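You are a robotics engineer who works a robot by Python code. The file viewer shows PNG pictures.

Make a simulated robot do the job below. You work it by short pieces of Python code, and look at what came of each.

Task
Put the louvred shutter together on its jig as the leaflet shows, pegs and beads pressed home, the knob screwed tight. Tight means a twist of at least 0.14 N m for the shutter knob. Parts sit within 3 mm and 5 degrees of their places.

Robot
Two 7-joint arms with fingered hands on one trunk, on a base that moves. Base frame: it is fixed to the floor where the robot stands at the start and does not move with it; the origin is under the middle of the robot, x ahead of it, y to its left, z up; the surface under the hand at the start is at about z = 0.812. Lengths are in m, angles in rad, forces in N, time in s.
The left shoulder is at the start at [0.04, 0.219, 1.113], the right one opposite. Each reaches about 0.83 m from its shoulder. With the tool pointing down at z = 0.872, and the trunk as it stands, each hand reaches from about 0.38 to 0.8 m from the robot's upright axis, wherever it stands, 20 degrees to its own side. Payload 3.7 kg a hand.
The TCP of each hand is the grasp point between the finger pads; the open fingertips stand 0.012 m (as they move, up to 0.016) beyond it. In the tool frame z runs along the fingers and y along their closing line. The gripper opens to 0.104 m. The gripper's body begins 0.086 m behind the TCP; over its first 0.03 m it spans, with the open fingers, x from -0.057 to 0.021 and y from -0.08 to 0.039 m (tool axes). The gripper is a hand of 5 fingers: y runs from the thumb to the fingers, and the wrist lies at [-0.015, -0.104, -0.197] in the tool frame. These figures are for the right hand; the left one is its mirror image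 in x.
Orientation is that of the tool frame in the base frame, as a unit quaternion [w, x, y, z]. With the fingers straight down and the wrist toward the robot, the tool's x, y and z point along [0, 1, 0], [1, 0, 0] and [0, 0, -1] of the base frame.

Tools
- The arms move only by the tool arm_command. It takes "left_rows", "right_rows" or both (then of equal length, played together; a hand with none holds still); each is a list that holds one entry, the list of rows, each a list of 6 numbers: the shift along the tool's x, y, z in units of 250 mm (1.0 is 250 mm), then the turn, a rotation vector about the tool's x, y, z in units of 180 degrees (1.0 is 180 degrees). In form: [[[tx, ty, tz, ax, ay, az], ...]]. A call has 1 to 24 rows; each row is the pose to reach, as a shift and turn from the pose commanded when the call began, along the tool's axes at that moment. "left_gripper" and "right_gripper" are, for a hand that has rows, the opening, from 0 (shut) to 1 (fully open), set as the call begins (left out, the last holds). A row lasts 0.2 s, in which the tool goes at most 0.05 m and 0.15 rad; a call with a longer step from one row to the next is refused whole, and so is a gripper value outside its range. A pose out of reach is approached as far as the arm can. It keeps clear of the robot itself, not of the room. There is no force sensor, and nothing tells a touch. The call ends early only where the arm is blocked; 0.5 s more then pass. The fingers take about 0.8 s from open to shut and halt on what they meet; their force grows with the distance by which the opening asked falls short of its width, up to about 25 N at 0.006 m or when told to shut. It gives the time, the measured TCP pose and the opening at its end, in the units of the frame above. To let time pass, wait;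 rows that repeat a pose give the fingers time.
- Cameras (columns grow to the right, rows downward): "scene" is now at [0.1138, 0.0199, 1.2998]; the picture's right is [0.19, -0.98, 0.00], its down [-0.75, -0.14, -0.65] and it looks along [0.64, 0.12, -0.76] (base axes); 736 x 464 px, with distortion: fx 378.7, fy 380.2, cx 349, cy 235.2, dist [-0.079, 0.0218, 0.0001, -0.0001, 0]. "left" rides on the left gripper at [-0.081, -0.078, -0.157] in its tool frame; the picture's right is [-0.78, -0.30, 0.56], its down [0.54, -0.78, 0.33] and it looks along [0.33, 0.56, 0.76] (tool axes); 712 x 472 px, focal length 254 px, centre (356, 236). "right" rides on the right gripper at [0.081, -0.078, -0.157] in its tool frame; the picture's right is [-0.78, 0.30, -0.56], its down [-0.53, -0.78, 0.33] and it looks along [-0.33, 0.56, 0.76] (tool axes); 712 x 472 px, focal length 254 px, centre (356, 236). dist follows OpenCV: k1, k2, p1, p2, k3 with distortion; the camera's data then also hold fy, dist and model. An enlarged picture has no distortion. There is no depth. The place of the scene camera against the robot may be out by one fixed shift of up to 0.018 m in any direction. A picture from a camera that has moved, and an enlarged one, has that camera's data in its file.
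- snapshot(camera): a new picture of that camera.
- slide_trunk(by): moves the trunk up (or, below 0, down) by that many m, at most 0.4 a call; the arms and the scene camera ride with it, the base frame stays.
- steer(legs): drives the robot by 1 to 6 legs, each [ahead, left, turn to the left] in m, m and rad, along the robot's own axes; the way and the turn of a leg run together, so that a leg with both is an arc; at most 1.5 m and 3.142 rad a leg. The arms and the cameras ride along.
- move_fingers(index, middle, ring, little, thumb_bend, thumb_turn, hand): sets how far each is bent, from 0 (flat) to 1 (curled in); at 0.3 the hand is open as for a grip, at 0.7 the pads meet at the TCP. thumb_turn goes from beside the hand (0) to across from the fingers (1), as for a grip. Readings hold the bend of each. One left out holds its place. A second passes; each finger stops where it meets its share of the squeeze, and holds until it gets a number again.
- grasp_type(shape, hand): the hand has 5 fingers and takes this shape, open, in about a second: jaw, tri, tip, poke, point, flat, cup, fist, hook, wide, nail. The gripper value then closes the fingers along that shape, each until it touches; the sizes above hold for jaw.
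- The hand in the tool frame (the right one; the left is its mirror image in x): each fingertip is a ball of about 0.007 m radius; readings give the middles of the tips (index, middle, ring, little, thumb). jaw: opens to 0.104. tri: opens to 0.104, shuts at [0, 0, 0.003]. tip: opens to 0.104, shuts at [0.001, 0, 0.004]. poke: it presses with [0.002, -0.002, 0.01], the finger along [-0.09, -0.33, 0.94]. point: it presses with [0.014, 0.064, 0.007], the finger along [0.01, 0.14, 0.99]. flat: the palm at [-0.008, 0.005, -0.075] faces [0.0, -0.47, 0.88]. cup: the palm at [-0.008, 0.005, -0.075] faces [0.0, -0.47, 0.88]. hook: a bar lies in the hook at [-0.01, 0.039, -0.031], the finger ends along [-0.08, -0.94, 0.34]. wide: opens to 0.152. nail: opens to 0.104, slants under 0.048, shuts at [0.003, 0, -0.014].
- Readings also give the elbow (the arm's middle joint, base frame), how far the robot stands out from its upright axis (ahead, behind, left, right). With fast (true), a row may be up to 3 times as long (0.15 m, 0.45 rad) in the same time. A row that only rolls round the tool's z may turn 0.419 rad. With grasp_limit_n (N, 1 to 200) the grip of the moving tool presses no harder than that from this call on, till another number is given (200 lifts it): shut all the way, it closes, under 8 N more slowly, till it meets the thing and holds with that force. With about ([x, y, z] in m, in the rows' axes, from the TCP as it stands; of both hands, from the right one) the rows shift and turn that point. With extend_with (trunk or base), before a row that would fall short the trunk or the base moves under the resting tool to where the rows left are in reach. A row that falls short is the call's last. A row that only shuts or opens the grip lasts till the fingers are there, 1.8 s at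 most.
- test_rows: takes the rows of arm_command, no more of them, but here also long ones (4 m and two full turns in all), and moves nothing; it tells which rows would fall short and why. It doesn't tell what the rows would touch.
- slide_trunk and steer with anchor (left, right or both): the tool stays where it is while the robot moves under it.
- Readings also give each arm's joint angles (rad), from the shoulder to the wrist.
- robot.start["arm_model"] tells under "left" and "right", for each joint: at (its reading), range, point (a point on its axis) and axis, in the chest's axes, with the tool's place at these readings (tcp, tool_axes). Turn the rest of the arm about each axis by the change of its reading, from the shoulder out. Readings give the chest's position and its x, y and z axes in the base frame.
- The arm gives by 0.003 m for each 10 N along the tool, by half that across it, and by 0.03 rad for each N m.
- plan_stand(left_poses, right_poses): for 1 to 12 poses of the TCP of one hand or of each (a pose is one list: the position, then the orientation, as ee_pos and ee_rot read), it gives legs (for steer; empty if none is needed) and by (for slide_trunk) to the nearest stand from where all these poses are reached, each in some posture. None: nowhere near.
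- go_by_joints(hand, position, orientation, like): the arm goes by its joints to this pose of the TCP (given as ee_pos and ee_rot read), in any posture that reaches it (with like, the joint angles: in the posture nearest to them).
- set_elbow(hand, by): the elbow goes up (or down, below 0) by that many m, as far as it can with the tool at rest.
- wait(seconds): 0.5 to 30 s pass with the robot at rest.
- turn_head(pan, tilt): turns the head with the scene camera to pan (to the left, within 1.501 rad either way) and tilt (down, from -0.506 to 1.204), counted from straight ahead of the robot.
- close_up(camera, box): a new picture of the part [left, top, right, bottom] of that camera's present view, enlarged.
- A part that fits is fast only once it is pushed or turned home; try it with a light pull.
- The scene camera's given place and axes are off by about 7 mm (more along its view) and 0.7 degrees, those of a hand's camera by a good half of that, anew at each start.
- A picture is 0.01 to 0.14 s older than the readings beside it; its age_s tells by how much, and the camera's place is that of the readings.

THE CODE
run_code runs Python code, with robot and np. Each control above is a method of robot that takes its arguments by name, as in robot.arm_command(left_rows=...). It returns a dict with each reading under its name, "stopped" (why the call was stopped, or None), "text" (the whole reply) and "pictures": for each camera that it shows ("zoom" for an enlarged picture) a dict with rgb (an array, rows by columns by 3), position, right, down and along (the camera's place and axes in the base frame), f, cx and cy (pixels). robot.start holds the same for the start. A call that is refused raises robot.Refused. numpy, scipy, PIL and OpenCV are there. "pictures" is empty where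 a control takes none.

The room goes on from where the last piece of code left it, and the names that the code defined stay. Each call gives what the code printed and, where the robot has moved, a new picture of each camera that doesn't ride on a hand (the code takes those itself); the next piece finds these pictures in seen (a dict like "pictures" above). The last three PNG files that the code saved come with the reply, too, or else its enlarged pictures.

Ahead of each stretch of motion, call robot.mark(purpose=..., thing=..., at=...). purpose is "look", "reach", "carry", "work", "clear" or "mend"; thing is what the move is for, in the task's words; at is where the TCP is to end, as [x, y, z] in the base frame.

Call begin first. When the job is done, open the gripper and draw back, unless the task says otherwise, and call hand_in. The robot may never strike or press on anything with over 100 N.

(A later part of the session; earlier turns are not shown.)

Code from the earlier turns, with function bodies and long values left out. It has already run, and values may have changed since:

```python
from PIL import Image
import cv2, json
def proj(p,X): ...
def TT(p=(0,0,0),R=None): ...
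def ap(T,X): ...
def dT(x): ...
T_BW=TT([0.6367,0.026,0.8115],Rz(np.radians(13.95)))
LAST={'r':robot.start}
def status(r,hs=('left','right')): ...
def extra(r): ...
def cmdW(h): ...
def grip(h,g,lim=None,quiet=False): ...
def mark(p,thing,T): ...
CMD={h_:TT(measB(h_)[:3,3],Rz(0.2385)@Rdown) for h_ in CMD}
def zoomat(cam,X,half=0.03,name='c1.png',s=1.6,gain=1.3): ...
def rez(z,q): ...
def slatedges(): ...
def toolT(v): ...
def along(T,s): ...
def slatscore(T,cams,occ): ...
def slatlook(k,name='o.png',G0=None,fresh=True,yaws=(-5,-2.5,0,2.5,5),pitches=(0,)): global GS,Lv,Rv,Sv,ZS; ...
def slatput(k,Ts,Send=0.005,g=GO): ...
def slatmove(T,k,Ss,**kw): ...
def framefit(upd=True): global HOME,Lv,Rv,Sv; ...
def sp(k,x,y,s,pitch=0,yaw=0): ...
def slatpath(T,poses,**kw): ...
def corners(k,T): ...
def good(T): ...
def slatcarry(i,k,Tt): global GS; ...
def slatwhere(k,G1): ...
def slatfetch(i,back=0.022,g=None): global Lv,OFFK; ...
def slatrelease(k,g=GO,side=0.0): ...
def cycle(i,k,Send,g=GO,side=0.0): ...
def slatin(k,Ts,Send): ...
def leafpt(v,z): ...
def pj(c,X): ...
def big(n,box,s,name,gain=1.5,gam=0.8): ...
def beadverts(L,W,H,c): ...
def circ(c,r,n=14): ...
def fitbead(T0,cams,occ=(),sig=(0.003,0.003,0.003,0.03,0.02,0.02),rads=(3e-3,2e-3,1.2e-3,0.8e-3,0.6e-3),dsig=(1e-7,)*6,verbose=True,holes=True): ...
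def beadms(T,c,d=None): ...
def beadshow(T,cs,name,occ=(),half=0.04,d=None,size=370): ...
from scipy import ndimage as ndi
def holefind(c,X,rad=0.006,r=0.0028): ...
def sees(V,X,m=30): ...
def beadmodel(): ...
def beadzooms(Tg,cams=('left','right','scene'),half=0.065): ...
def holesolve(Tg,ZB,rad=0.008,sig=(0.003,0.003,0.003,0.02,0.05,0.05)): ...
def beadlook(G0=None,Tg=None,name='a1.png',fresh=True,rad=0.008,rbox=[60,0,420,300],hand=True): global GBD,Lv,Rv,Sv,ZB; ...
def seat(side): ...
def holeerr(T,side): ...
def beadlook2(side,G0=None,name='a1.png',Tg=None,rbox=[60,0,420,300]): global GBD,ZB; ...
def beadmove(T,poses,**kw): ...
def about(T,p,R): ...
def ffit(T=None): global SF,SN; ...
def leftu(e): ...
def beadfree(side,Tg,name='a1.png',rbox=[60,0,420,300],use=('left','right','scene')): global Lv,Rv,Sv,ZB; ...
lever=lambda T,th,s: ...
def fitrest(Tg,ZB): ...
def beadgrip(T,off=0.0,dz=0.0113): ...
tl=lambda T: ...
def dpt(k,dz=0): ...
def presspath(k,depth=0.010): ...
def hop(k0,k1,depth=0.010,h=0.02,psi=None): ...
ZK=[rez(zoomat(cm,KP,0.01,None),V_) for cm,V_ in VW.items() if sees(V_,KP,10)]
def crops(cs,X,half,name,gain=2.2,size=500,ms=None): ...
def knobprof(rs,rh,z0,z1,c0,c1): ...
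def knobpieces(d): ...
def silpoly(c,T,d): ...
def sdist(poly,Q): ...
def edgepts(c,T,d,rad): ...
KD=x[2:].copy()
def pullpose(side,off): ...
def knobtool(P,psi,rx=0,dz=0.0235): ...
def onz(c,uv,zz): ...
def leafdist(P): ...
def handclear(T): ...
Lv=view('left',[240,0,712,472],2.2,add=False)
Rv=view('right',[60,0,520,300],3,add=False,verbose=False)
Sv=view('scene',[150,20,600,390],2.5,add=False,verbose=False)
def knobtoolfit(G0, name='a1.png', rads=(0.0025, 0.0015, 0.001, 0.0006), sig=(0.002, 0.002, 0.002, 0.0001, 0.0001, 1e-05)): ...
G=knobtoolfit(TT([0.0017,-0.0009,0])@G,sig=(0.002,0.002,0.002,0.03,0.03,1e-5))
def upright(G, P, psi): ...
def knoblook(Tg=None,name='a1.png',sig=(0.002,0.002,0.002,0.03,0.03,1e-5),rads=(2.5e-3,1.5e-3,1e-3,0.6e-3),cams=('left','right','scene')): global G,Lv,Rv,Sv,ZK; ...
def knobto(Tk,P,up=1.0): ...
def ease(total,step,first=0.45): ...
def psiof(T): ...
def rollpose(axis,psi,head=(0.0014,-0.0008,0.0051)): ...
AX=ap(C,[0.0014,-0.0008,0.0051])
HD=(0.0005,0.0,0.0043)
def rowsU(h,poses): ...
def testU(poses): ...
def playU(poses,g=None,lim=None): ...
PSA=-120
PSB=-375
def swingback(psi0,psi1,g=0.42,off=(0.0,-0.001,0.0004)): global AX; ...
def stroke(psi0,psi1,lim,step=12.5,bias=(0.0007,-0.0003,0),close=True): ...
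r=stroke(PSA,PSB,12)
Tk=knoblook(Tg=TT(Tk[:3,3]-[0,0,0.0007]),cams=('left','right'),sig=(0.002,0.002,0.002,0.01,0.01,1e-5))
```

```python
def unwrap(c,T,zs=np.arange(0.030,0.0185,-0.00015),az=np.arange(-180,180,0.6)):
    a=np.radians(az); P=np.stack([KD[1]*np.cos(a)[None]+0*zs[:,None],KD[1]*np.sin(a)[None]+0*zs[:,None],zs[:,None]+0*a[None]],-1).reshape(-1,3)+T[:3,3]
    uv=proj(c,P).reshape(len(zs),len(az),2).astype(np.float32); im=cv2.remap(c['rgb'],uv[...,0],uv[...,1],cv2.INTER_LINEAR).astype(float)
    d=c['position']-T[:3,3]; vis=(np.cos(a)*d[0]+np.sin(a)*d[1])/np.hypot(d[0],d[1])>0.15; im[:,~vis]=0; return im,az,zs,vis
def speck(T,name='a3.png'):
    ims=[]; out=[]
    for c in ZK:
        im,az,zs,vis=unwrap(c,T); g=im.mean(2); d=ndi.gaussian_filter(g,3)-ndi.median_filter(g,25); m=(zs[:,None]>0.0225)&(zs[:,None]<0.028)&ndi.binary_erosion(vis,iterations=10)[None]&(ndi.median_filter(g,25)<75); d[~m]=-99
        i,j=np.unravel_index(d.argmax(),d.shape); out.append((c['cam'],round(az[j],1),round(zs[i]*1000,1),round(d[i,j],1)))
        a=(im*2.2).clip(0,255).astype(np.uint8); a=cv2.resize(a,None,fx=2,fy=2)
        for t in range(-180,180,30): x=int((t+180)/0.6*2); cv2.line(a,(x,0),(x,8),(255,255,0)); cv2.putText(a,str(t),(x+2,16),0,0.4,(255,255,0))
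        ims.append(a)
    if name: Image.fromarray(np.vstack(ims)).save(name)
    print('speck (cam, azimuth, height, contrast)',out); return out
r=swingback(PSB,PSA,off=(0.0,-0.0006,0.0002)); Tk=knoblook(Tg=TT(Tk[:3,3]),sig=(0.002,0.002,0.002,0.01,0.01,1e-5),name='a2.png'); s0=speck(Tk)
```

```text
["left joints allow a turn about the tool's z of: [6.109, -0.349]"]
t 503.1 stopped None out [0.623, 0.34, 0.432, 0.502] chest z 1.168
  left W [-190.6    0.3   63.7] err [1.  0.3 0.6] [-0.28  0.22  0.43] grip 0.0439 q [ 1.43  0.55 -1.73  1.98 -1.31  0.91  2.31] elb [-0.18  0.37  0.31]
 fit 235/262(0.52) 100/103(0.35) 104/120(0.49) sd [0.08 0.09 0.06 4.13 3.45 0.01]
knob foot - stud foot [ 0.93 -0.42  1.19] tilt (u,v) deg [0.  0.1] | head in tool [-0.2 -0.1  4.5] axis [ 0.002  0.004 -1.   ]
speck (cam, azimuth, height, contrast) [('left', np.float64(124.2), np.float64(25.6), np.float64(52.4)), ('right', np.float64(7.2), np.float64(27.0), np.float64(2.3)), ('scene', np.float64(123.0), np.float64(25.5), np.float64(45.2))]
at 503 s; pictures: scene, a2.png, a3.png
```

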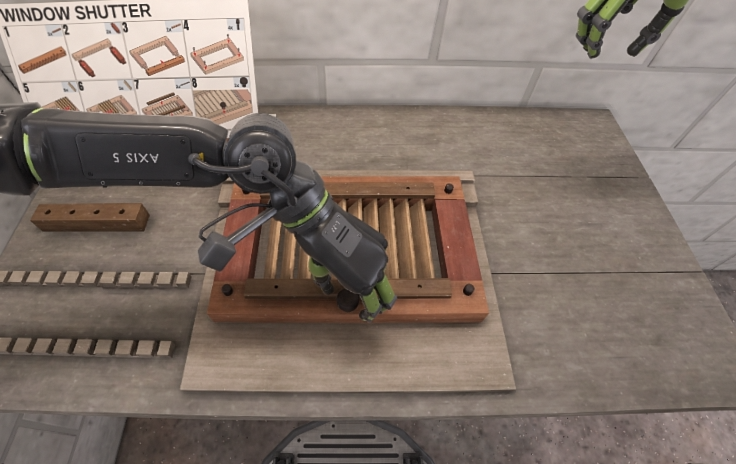

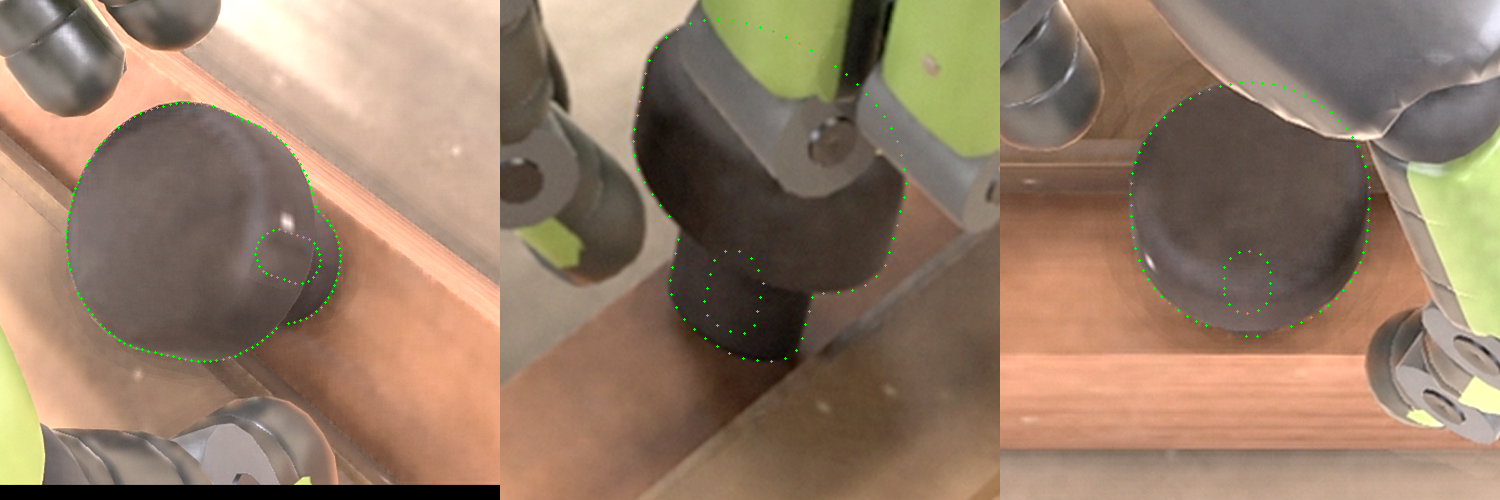

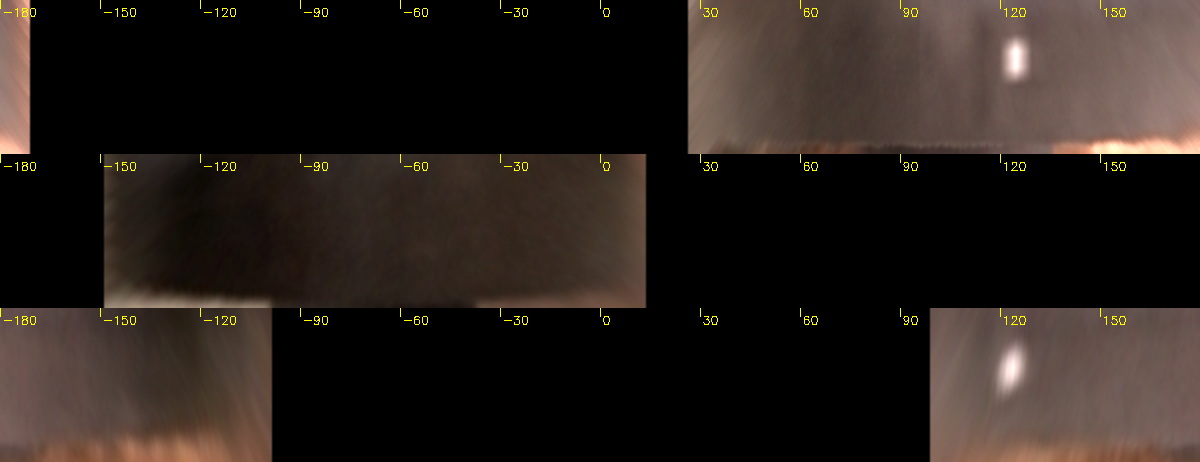

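```python
def turnlook(psi,name='a1.png'):
    global Tk
    Tk=knoblook(Tg=TT(Tk[:3,3]),cams=('left','right'),sig=(0.002,0.002,0.002,0.01,0.01,1e-5),name=name); s=speck(Tk); best_=max(s,key=lambda a:a[3]); ph=psiof(toolT(Lv))
    print('hand cmd',psi,'true %.2f'%ph,'lag %.2f'%((ph-psi+180)%360-180),'| speck %.1f'%best_[1],'in hand %.1f'%((best_[1]-ph)%360)); return best_[1]
r=stroke(PSA,-335,16,bias=(0.0003,-0.0002,0)); print(r['left_fingertips']); Tk=TT(Tk[:3,3]-[0,0,0.0006]); a1=turnlook(-335)
```

```text
[[-0.0084, 0.0176, 0.0041], [0.0079, 0.0171, 0.0041], [0.0251, -0.0067, -0.0558], [0.0358, -0.008, -0.0621], [-0.0002, -0.0199, 0.0027]] 0.0227
["left joints allow a turn about the tool's z of: [2.269, -4.189]"]
t 508.7 stopped None out [0.622, 0.34, 0.278, 0.501] chest z 1.1679
  left W [-190.7   -1.    62.5] err [-0.1 -0.1 -0. ] [ 0.01 -0.18 -0.4 ] grip 0.0204 q [ 1.66 -0.02 -1.99  2.2  -2.04  1.77 -0.44] elb [-0.14  0.19  0.38]
[[-0.0093, 0.0155, 0.0035], [0.0094, 0.0163, 0.0031], [0.0247, -0.0036, -0.066], [0.0373, -0.0048, -0.07], [0.0001, -0.0187, 0.0023]]
 fit 177/228(0.66) 116/122(0.21) sd [0.08 0.12 0.1  4.72 4.09 0.01]
knob foot - stud foot [ 1.07 -0.56  0.48] tilt (u,v) deg [0.  0.4] | head in tool [ 0.1 -0.7  4.8] axis [ 0.006  0.008 -1.   ]
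speck (cam, azimuth, height, contrast) [('left', np.float64(-88.2), np.float64(25.6), np.float64(49.9)), ('right', np.float64(-88.2), np.float64(25.8), np.float64(34.1))]
hand cmd -335 true 24.51 lag -0.49 | speck -88.2 in hand 247.3
at 509 s; pictures: scene, a1.png, a3.png
```

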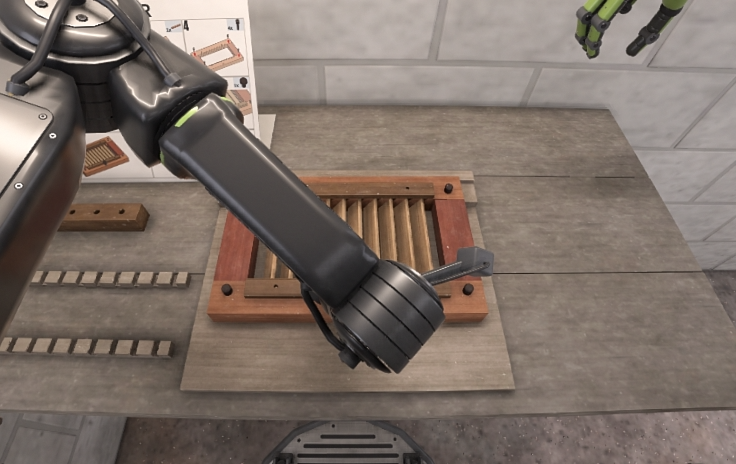

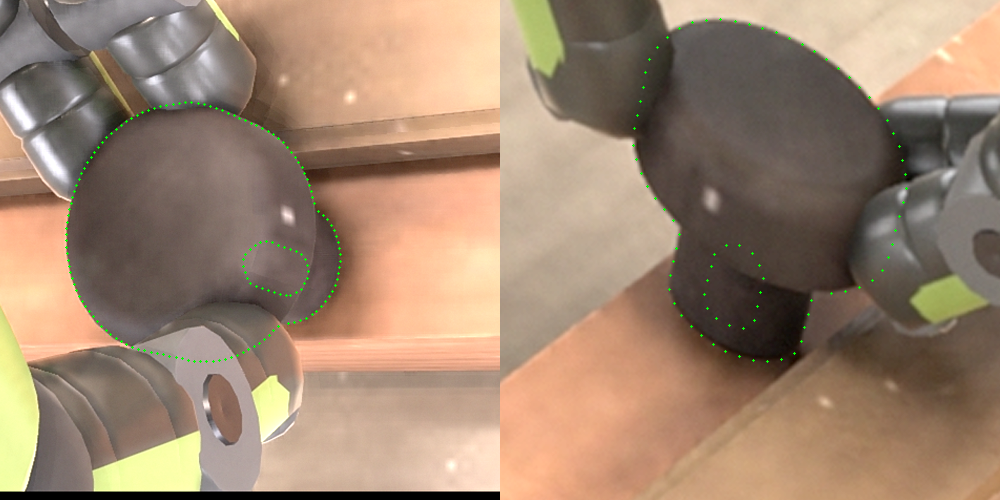

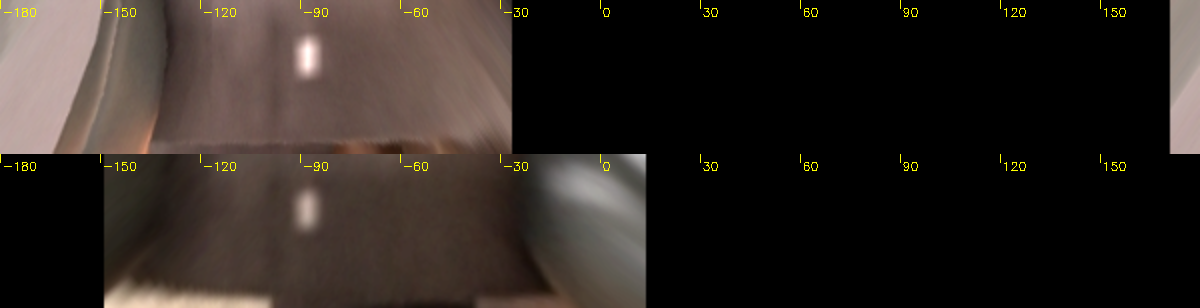

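```python
AX=ap(cmdW('left'),HD)
def more(psi0,psi1,lim=None,step=7.0):
    return playU([rollpose(AX+[0,0,-0.001*a/360],psi0-a,HD) for a in ease(psi0-psi1,step,0.6)],lim=lim)
r=more(-335,-365); print(r['left_fingertips']); a2=turnlook(-365)
```

```text
["left joints allow a turn about the tool's z of: [1.745, -4.712]"]
t 510.5 stopped None out [0.622, 0.342, 0.313, 0.501] chest z 1.1643
  left W [-190.4   -1.9   63.2] err [ 0.5 -0.9  0.8] [ 0.06 -0.11 -0.03] grip 0.02 q [ 1.74  0.11 -2.08  2.36 -2.33  1.52 -0.83] elb [-0.14  0.24  0.4 ]
[[-0.008, 0.0151, 0.0027], [0.0094, 0.0163, 0.0031], [0.0247, -0.0036, -0.066], [0.0373, -0.0048, -0.07], [0.0001, -0.0205, 0.0029]]
 fit 188/219(0.34) 111/117(0.23) sd [0.08 0.1  0.08 4.05 4.28 0.01]
knob foot - stud foot [ 1.03 -0.53  0.38] tilt (u,v) deg [0.3 0.1] | head in tool [ 0.4 -0.6  5.3] axis [ 0.005  0.007 -1.   ]
speck (cam, azimuth, height, contrast) [('left', np.float64(-117.0), np.float64(25.8), np.float64(51.7)), ('right', np.float64(-117.6), np.float64(25.9), np.float64(34.6))]
hand cmd -365 true -4.99 lag 0.01 | speck -117.0 in hand 248.0
at 510 s; pictures: scene, a1.png, a3.png
```

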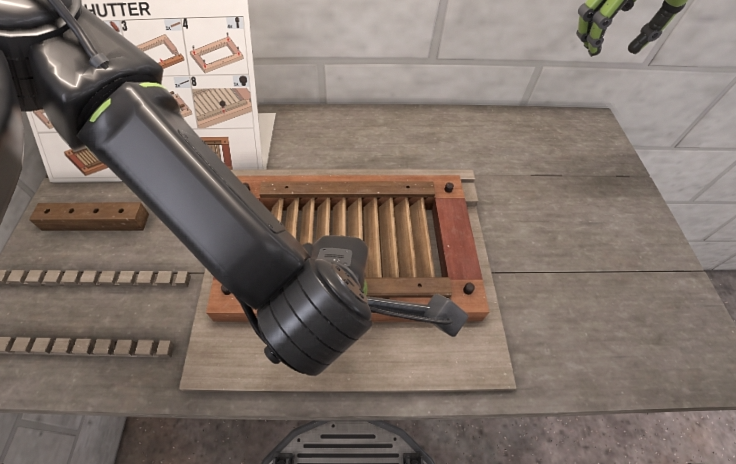

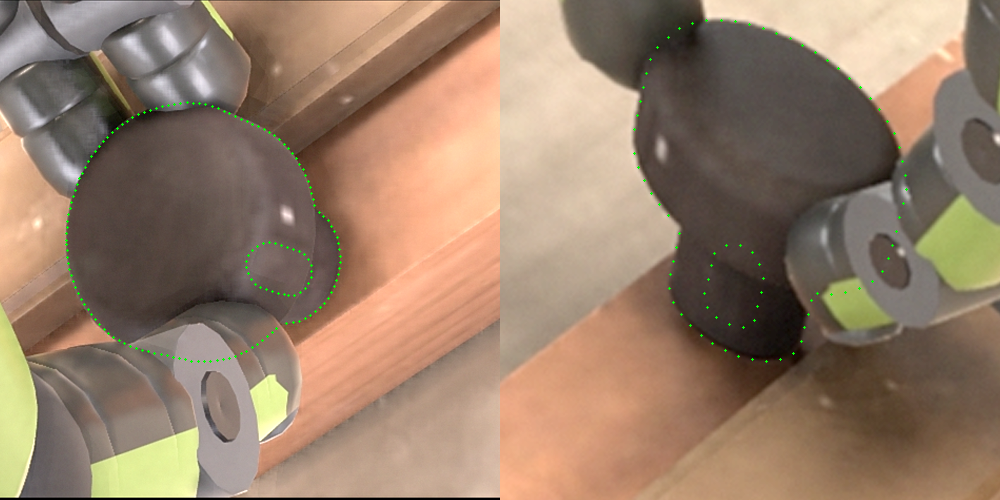

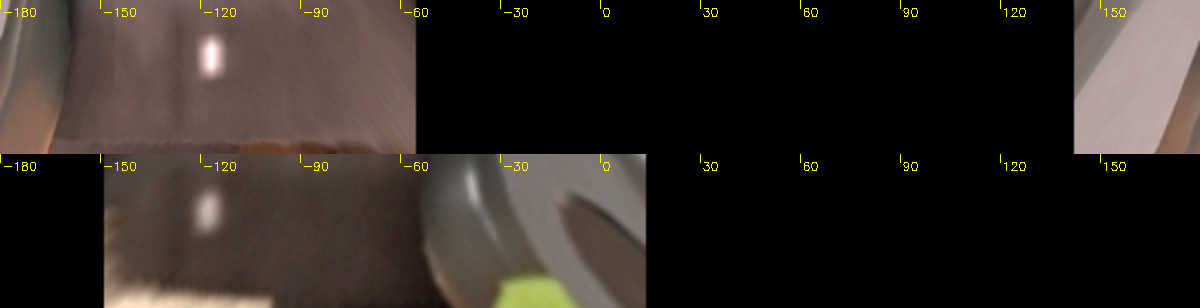

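```python
def topface(T,n=3,cam='left'):
    V_={'left':Lv,'right':Rv,'scene':Sv}[cam]; acc=[]; g=np.arange(-0.0115,0.01151,0.0001); X,Y=np.meshgrid(g,g); P=np.c_[X.ravel(),Y.ravel(),np.full(X.size,KD[3])]+T[:3,3]
    for i in range(n):
        z=rez(zoomat(cam,ap(T,[0,0,KD[3]]),0.02+0.003*i,None),V_); uv=proj(z,P).reshape(len(g),len(g),2).astype(np.float32); acc.append(cv2.remap(z['rgb'].astype(np.float32),uv[...,0],uv[...,1],cv2.INTER_LINEAR).mean(2))
    a=np.mean(acc,0); m=(np.hypot(X,Y)<0.011).astype(float); lo=ndi.gaussian_filter(a*m,22)/np.maximum(ndi.gaussian_filter(m,22),1e-3); return ndi.gaussian_filter((a/lo-1)*m,2)*(np.hypot(X,Y)<0.0105)
TF0=topface(Tk); print(TF0.std()); Image.fromarray((128+TF0*2500).clip(0,255).astype(np.uint8)).resize((600,600)).save('a1.png'); AZ0=a2
```

```text
0.02853273075405706
at 510 s; pictures: a1.png
```

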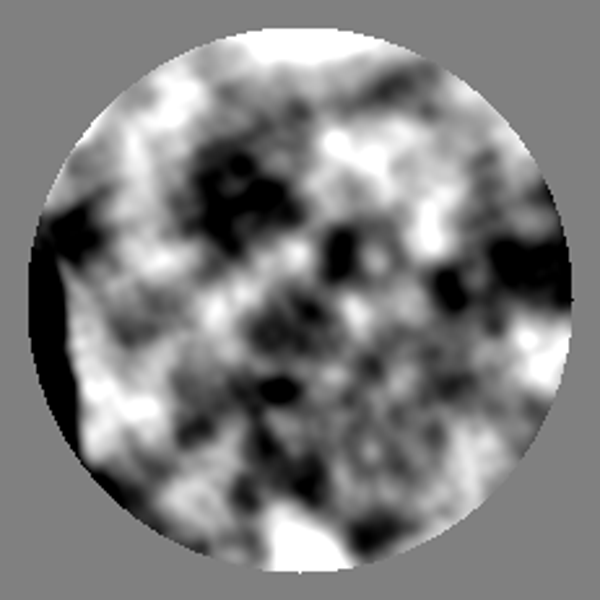

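```python
def topturn(T):
    a=topface(T); n=a.shape[0]; yy,xx=np.mgrid[:n,:n]; m=np.hypot(xx-n//2,yy-n//2)<82; res=[]
    for ang in np.arange(-180,180,1.0):
        b=cv2.warpAffine(TF0.astype(np.float32),cv2.getRotationMatrix2D((n//2,n//2),-ang,1),(n,n)); best_=-1
        for dx,dy in ((0,0),(3,0),(-3,0),(0,3),(0,-3)):
            bb=np.roll(b,(dy,dx),(0,1))[m]; best_=max(best_,np.corrcoef(a[m],bb)[0,1])
        res.append((best_,ang))
    c,ang=max(res); other=max(v for v,a_ in res if abs((a_-ang+180)%360-180)>25); print('top turned %.0f (corr %.2f, next %.2f) -> speck at %.0f'%(ang,c,other,(AZ0+ang+180)%360-180)); return ang
r=swingback(-365,PSA,off=(0.0,-0.0004,0.0002)); Tk=knoblook(Tg=TT(Tk[:3,3]),sig=(0.002,0.002,0.002,0.01,0.01,1e-5),name='a2.png'); s0=speck(Tk); t0=topturn(Tk)
```

```text
["left joints allow a turn about the tool's z of: [6.109, -0.349]"]
t 514.6 stopped None out [0.622, 0.341, 0.429, 0.501] chest z 1.1655
  left W [-191.8   -1.    62.8] err [-0.2 -1.2  0.4] [0.18 0.16 0.32] grip 0.0443 q [ 1.53  0.53 -1.84  1.98 -1.23  0.83  2.28] elb [-0.17  0.36  0.34]
 fit 231/262(0.46) 93/94(0.42) 105/121(0.42) sd [0.07 0.09 0.06 4.   3.27 0.01]
knob foot - stud foot [ 1.06 -0.32  0.51] tilt (u,v) deg [ 0.1 -0.1] | head in tool [ 0.5 -0.6  3.7] axis [-0.001  0.002 -1.   ]
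speck (cam, azimuth, height, contrast) [('left', np.float64(33.0), np.float64(25.9), np.float64(2.0)), ('right', np.float64(-118.2), np.float64(25.2), np.float64(13.0)), ('scene', np.float64(-117.0), np.float64(26.4), np.float64(12.5))]
top turned -15 (corr 0.27, next 0.18) -> speck at -132
at 515 s; pictures: scene, a2.png, a3.png
```

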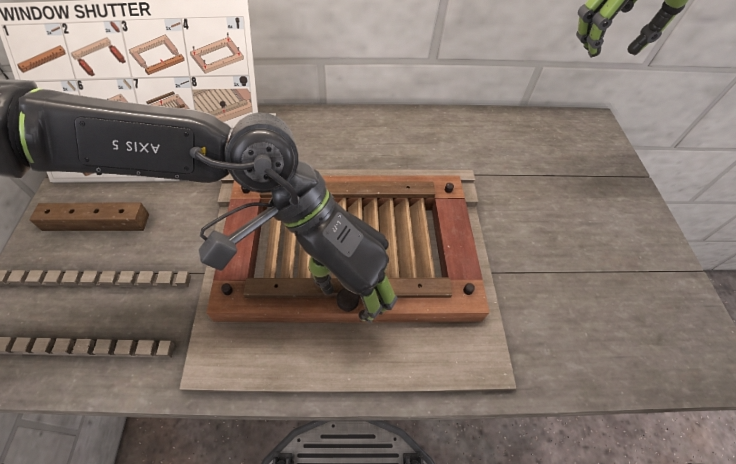

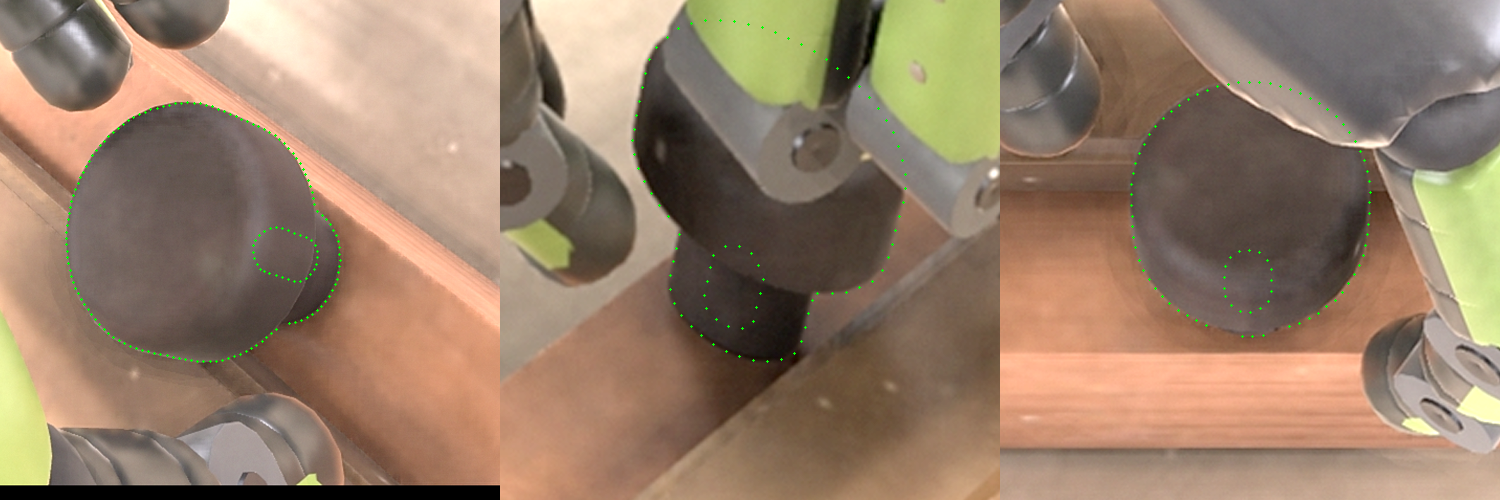

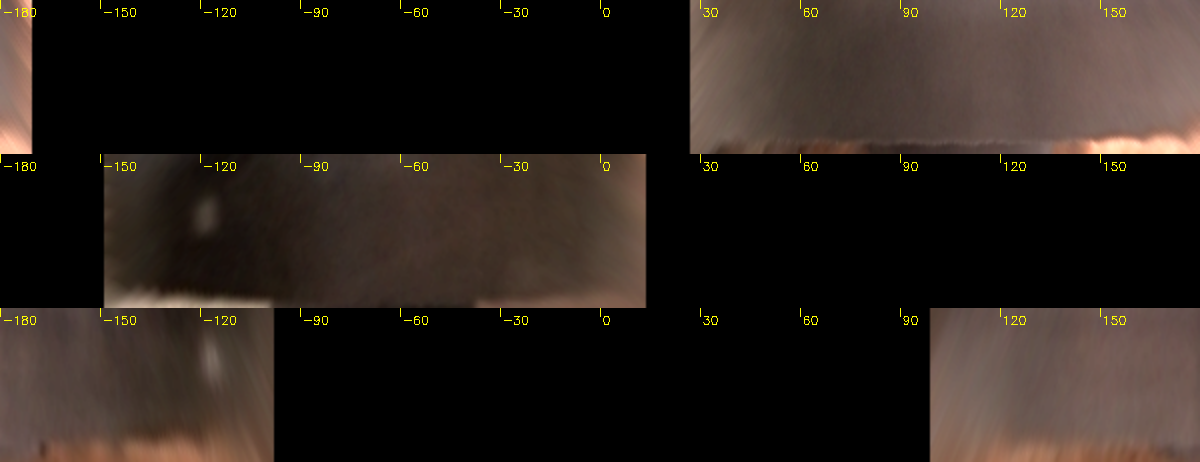

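```python
mark('work','shutter knob',rollpose(AX,-240,HD)); r=grip('left',0.0,lim=16,quiet=True); print(r['left_fingertips'])
Tk=knoblook(Tg=TT(Tk[:3,3]),cams=('left','scene'),sig=(0.002,0.002,0.002,0.01,0.01,1e-5),name=None); TF0=topface(Tk); AZ0=-117.6; SIDE0=unwrap(ZK[0],Tk)[0]
r=stroke(PSA,-240,16,bias=(0.0002,-0.0001,0),close=False); print(r['left_fingertips']); Tk=TT(Tk[:3,3]-[0,0,0.0003])
Tk=knoblook(Tg=Tk,sig=(0.002,0.002,0.002,0.01,0.01,1e-5),name='a2.png'); s0=speck(Tk); t0=topturn(Tk); print('hand',psiof(toolT(Lv)))
```

```text
[[-0.0085, 0.016, 0.0034], [0.0082, 0.0169, 0.0039], [0.0242, -0.0073, -0.0595], [0.0345, -0.0082, -0.0654], [0.0003, -0.0191, 0.0021]]
 fit 195/231(0.54) 95/121(0.58) sd [0.09 0.11 0.11 4.63 4.14 0.01]
knob foot - stud foot [ 1.06 -0.35  0.47] tilt (u,v) deg [ 0.1 -0.3] | head in tool [ 0.7 -0.1  4.2] axis [ 0.002  0.003 -1.   ]
["left joints allow a turn about the tool's z of: [4.014, -2.443]"]
t 519.0 stopped None out [0.623, 0.341, 0.272, 0.501] chest z 1.1663
  left W [-190.6   -0.4   63.2] err [-0.1 -0.5  1.1] [ 0.09  0.12 -0.16] grip 0.0204 q [ 1.49 -0.03 -1.79  1.62 -1.29  1.89  0.65] elb [-0.14  0.19  0.32]
[[-0.0085, 0.016, 0.0034], [0.0078, 0.017, 0.0037], [0.0251, -0.0043, -0.0656], [0.0361, -0.0061, -0.0698], [-0.0012, -0.0192, 0.0025]]
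 fit 155/207(0.61) 70/89(0.58) 11/28(1.44) sd [0.11 0.11 0.1  4.89 5.22 0.01]
knob foot - stud foot [ 1.25 -0.69  0.78] tilt (u,v) deg [-0.1  0. ] | head in tool [-0.  -0.7  4.2] axis [ 0.002  0.003 -1.   ]
speck (cam, azimuth, height, contrast) [('left', np.float64(-51.0), np.float64(22.6), np.float64(8.3)), ('right', np.float64(-80.4), np.float64(25.0), np.float64(16.2)), ('scene', np.float64(112.8), np.float64(26.5), np.float64(22.6))]
top turned -117 (corr 0.47, next 0.19) -> speck at 125
hand 119.7579365706184
at 519 s; pictures: scene, a2.png, a3.png
```

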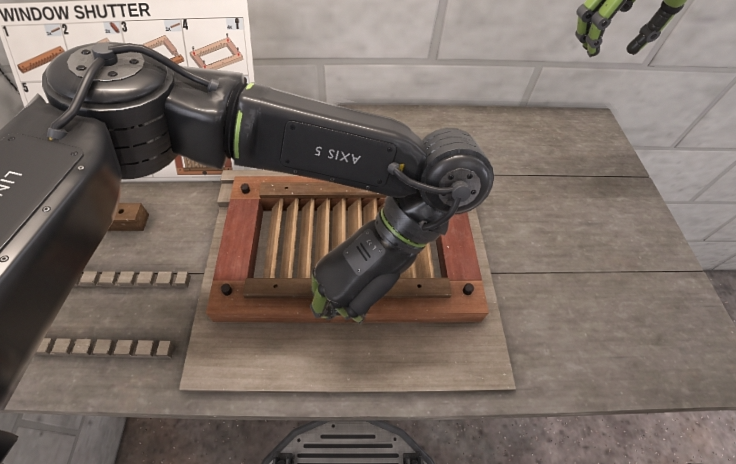

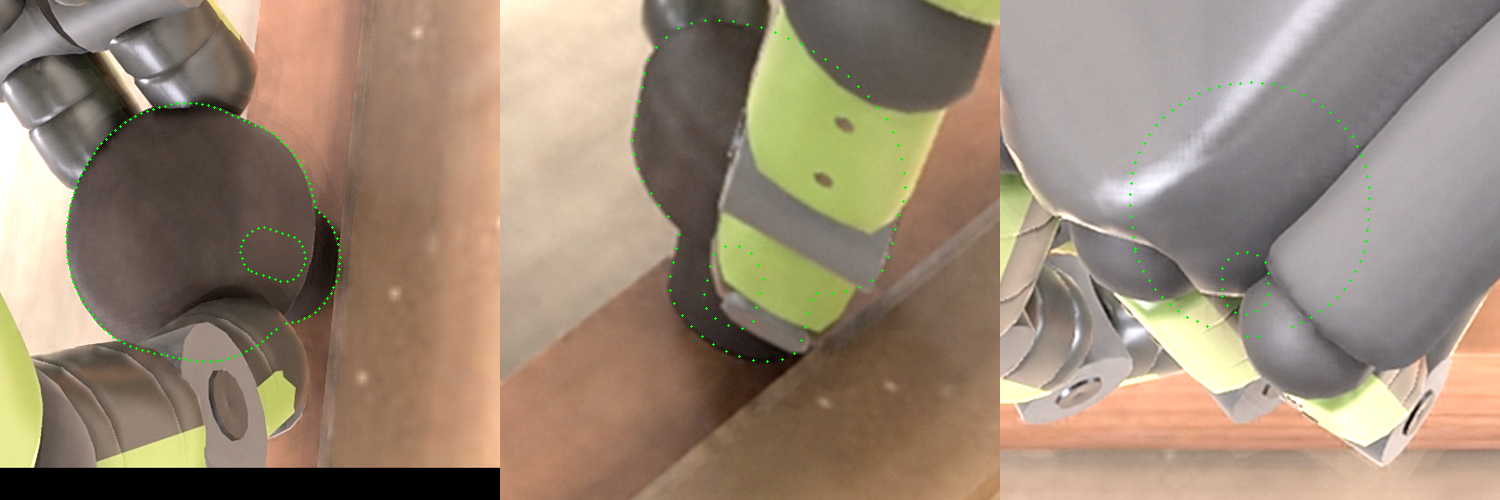

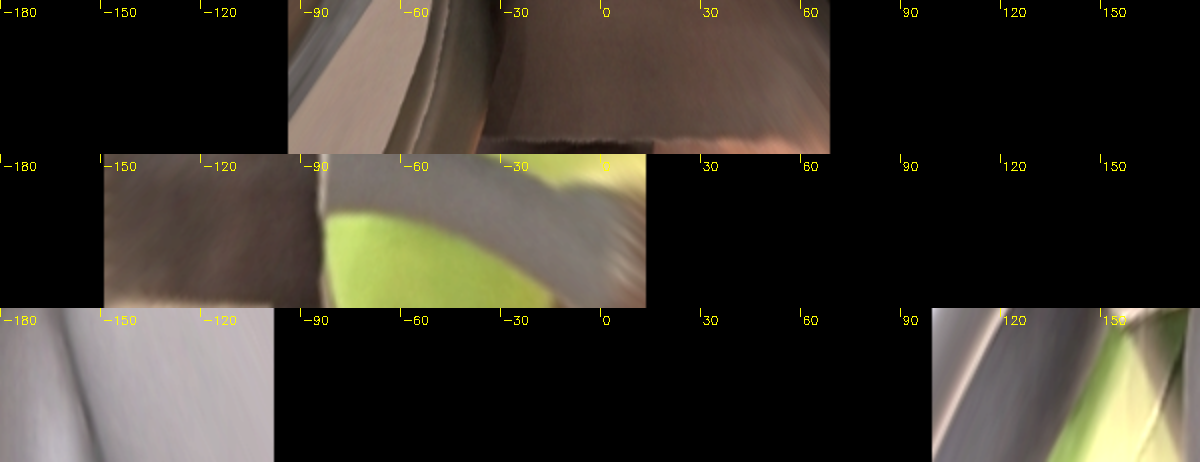

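```python
AZ0=125.4; TF0=topface(Tk); AX=ap(cmdW('left'),HD)
r=more(-240,-305,step=10); print(r['left_fingertips'])
Tk=knoblook(Tg=TT(Tk[:3,3]-[0,0,0.0005]),cams=('left','right'),sig=(0.002,0.002,0.002,0.01,0.01,1e-5),name='a2.png'); s0=speck(Tk); t0=topturn(Tk); print('hand',psiof(toolT(Lv)))
```

```text
["left joints allow a turn about the tool's z of: [2.793, -3.665]"]
t 521.0 stopped None out [0.623, 0.339, 0.273, 0.501] chest z 1.1689
  left W [-190.7   -0.8   62.7] err [-0.2 -0.3  0.8] [ 0.34  0.2  -0.38] grip 0.0214 q [ 1.48 -0.05 -1.84  1.99 -1.84  2.01 -0.12] elb [-0.15  0.18  0.32]
[[-0.009, 0.0149, 0.0026], [0.0083, 0.0155, 0.0035], [0.0251, -0.0043, -0.0656], [0.0361, -0.0061, -0.0698], [0.0, -0.019, 0.0018]]
 fit 178/227(0.60) 103/114(0.30) sd [0.09 0.14 0.15 5.04 3.86 0.01]
knob foot - stud foot [ 0.58 -0.57  0.06] tilt (u,v) deg [-0.2  0.3] | head in tool [ 0.5 -0.7  4.2] axis [ 0.011  0.006 -1.   ]
speck (cam, azimuth, height, contrast) [('left', np.float64(-114.6), np.float64(27.9), np.float64(5.4)), ('right', np.float64(-142.8), np.float64(27.9), np.float64(3.5))]
top turned -69 (corr 0.58, next 0.28) -> speck at 56
hand 54.70356103763328
at 521 s; pictures: scene, a2.png, a3.png
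```

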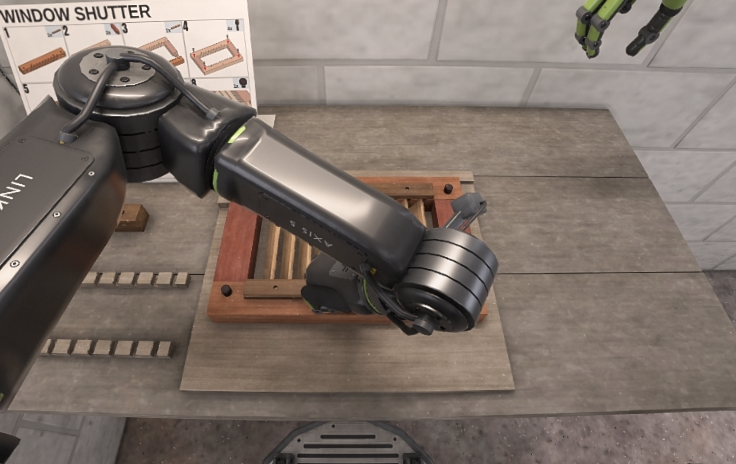

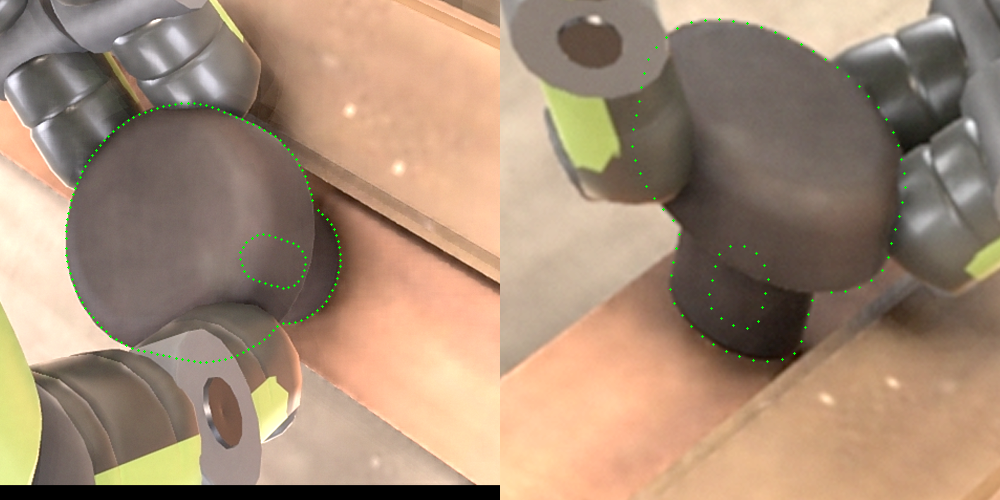

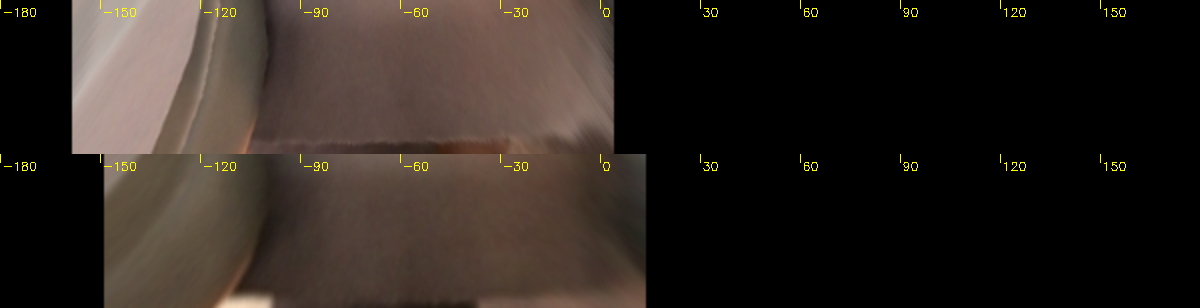

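```python
AZ0=58; TF0=topface(Tk); AX=ap(cmdW('left'),HD)
r=more(-305,-375,step=9); print(r['left_fingertips'])
Tk=knoblook(Tg=TT(Tk[:3,3]-[0,0,0.0002]),cams=('left','right'),sig=(0.002,0.002,0.002,0.01,0.01,1e-5),name='a2.png'); s0=speck(Tk); t0=topturn(Tk); print('hand',psiof(toolT(Lv)))
```

```text
["left joints allow a turn about the tool's z of: [1.571, -4.887]"]
t 523.3 stopped None out [0.622, 0.342, 0.339, 0.501] chest z 1.1657
  left W [-191.7   -1.6   62.6] err [-0.7 -1.   0.9] [ 0.15 -0.05 -0.08] grip 0.021 q [ 1.71  0.19 -2.08  2.39 -2.44  1.45 -1.01] elb [-0.14  0.26  0.39]
[[-0.009, 0.0149, 0.0026], [0.0083, 0.0155, 0.0035], [0.0251, -0.0043, -0.0656], [0.0361, -0.0061, -0.0698], [0.0, -0.019, 0.0018]]
 fit 175/226(0.35) 89/96(0.26) sd [0.08 0.1  0.08 4.32 4.63 0.01]
knob foot - stud foot [ 0.52 -0.33 -0.35] tilt (u,v) deg [0.3 0.1] | head in tool [ 0.5 -0.7  5. ] axis [ 0.008  0.005 -1.   ]
speck (cam, azimuth, height, contrast) [('left', np.float64(138.0), np.float64(24.6), np.float64(6.7)), ('right', np.float64(-55.8), np.float64(26.2), np.float64(24.7))]
top turned -67 (corr 0.66, next 0.24) -> speck at -9
hand -15.120586707032684
at 523 s; pictures: scene, a2.png, a3.png
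```

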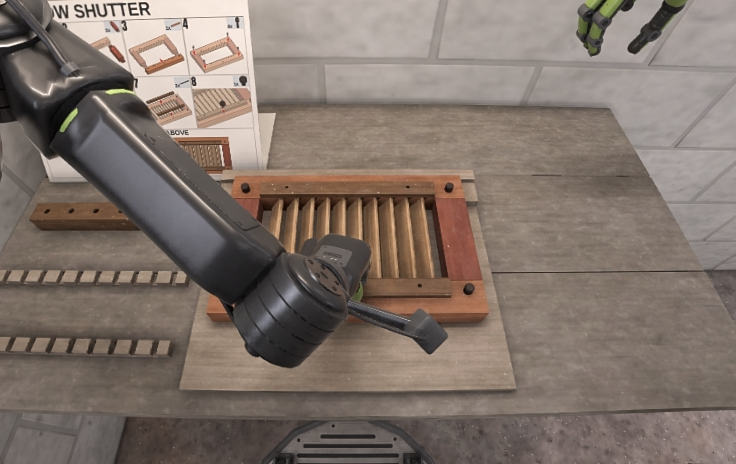

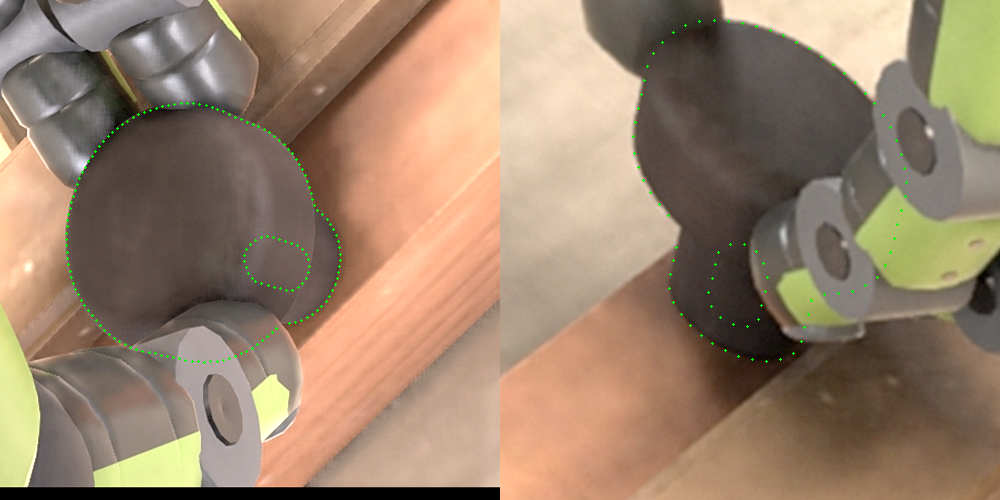

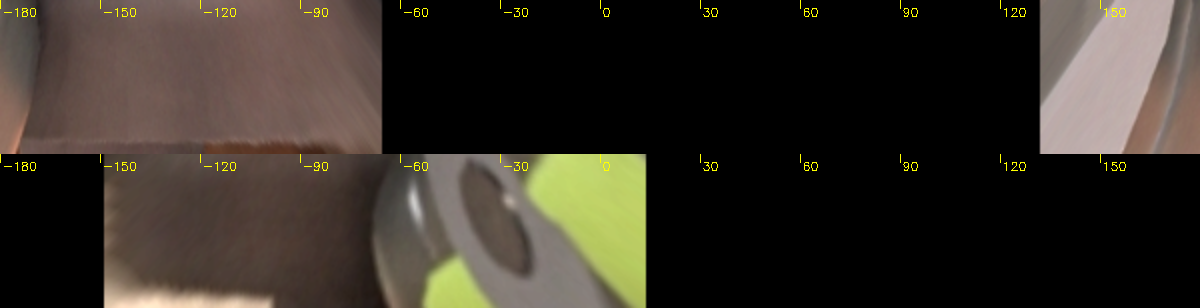

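```python
r=swingback(-375,-243,off=(0.0004,-0.0004,0.0004)); Tk=knoblook(Tg=TT(Tk[:3,3]),cams=('left','right'),sig=(0.002,0.002,0.002,0.01,0.01,1e-5),name='a2.png'); s0=speck(Tk)
```

```text
["left joints allow a turn about the tool's z of: [3.84, -2.618]"]
t 526.4 stopped None out [0.622, 0.34, 0.272, 0.501] chest z 1.167
  left W [-189.9    0.3   63. ] err [ 0.9 -0.1  1.1] [-0.01 -0.01  0.01] grip 0.0439 q [ 1.44 -0.03 -1.74  1.64 -1.35  1.95  0.63] elb [-0.14  0.19  0.31]
 fit 239/245(0.39) 62/71(0.48) sd [0.11 0.09 0.1  4.09 4.64 0.01]
knob foot - stud foot [ 0.53  0.05 -0.19] tilt (u,v) deg [-0.4  0.4] | head in tool [0.5 0.1 5.1] axis [ 0.004  0.006 -1.   ]
speck (cam, azimuth, height, contrast) [('left', np.float64(-9.6), np.float64(26.2), np.float64(31.6)), ('right', np.float64(-90.0), np.float64(27.3), np.float64(12.9))]
at 526 s; pictures: scene, a2.png, a3.png
```

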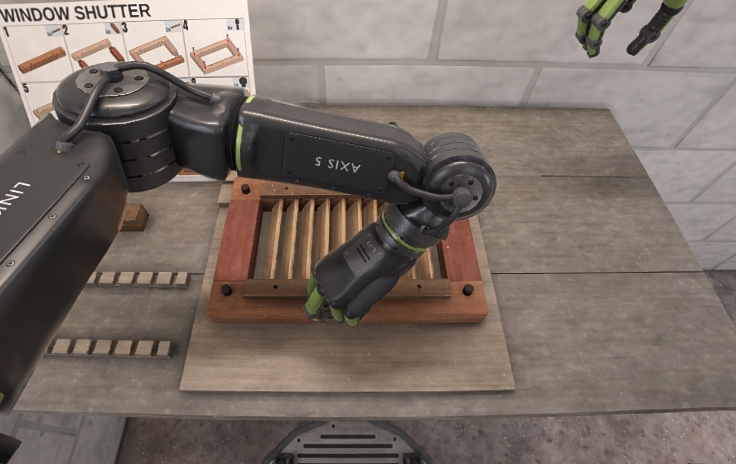

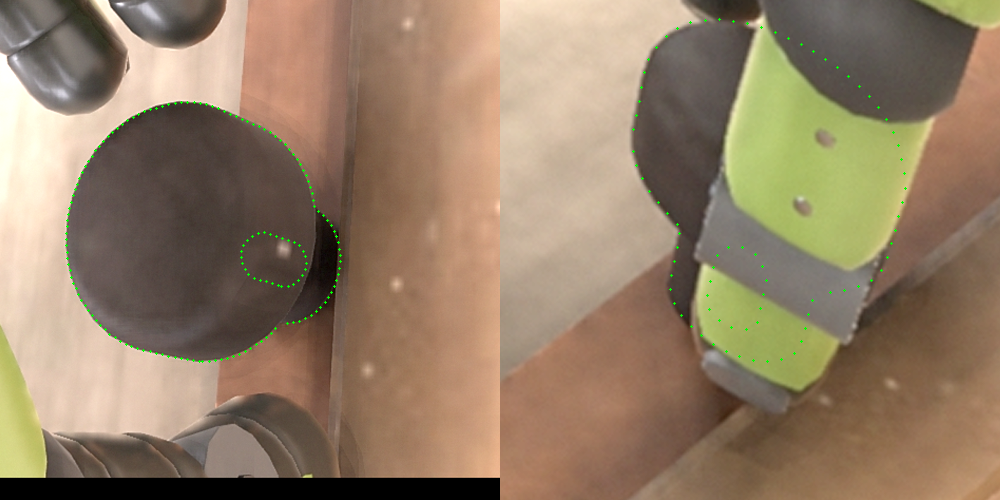

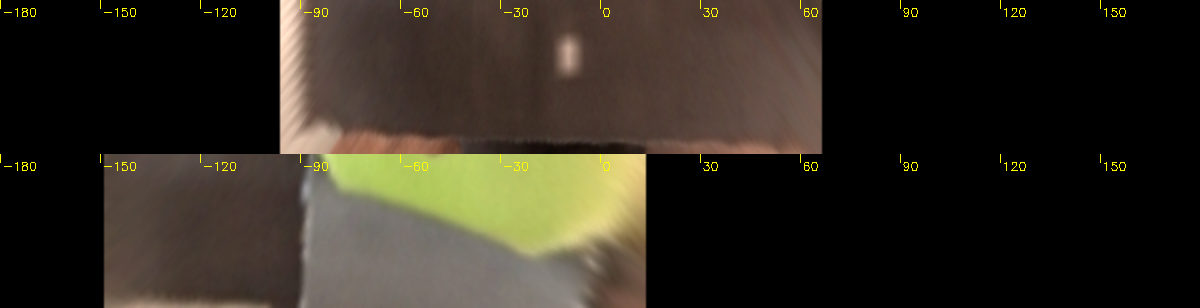

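```python
r=stroke(-243,-323,16,step=9,bias=(0.0003,-0.0002,-0.0003)); print(r['left_fingertips']); Tk=TT(Tk[:3,3]-[0,0,0.0003]); a1=turnlook(-323)
```

```text
[[-0.0086, 0.017, 0.0045], [0.0091, 0.0168, 0.0042], [0.0256, -0.0065, -0.0576], [0.0361, -0.0081, -0.0642], [0.0001, -0.0196, 0.0036]] 0.0231
["left joints allow a turn about the tool's z of: [2.443, -4.014]"]
t 530.4 stopped None out [0.623, 0.34, 0.275, 0.501] chest z 1.1666
  left W [-190.3   -0.    62.3] err [0.4 0.4 0.9] [ 0.09 -0.08  0.25] grip 0.0216 q [ 1.55 -0.02 -1.9   2.12 -1.97  1.92 -0.33] elb [-0.14  0.19  0.35]
[[-0.0092, 0.0165, 0.003], [0.0104, 0.0146, 0.003], [0.0255, -0.0048, -0.0655], [0.037, -0.0045, -0.0698], [-0.0025, -0.0191, 0.003]]
 fit 178/225(0.40) 104/111(0.21) sd [0.08 0.11 0.11 4.45 3.94 0.01]
knob foot - stud foot [ 0.68 -0.54 -0.26] tilt (u,v) deg [-0.1  0.4] | head in tool [ 0.3 -0.9  4.6] axis [ 0.009  0.004 -1.   ]
speck (cam, azimuth, height, contrast) [('left', np.float64(-75.6), np.float64(25.9), np.float64(46.0)), ('right', np.float64(-75.6), np.float64(25.8), np.float64(37.0))]
hand cmd -323 true 37.20 lag 0.20 | speck -75.6 in hand 247.2
at 530 s; pictures: scene, a1.png, a3.png
```

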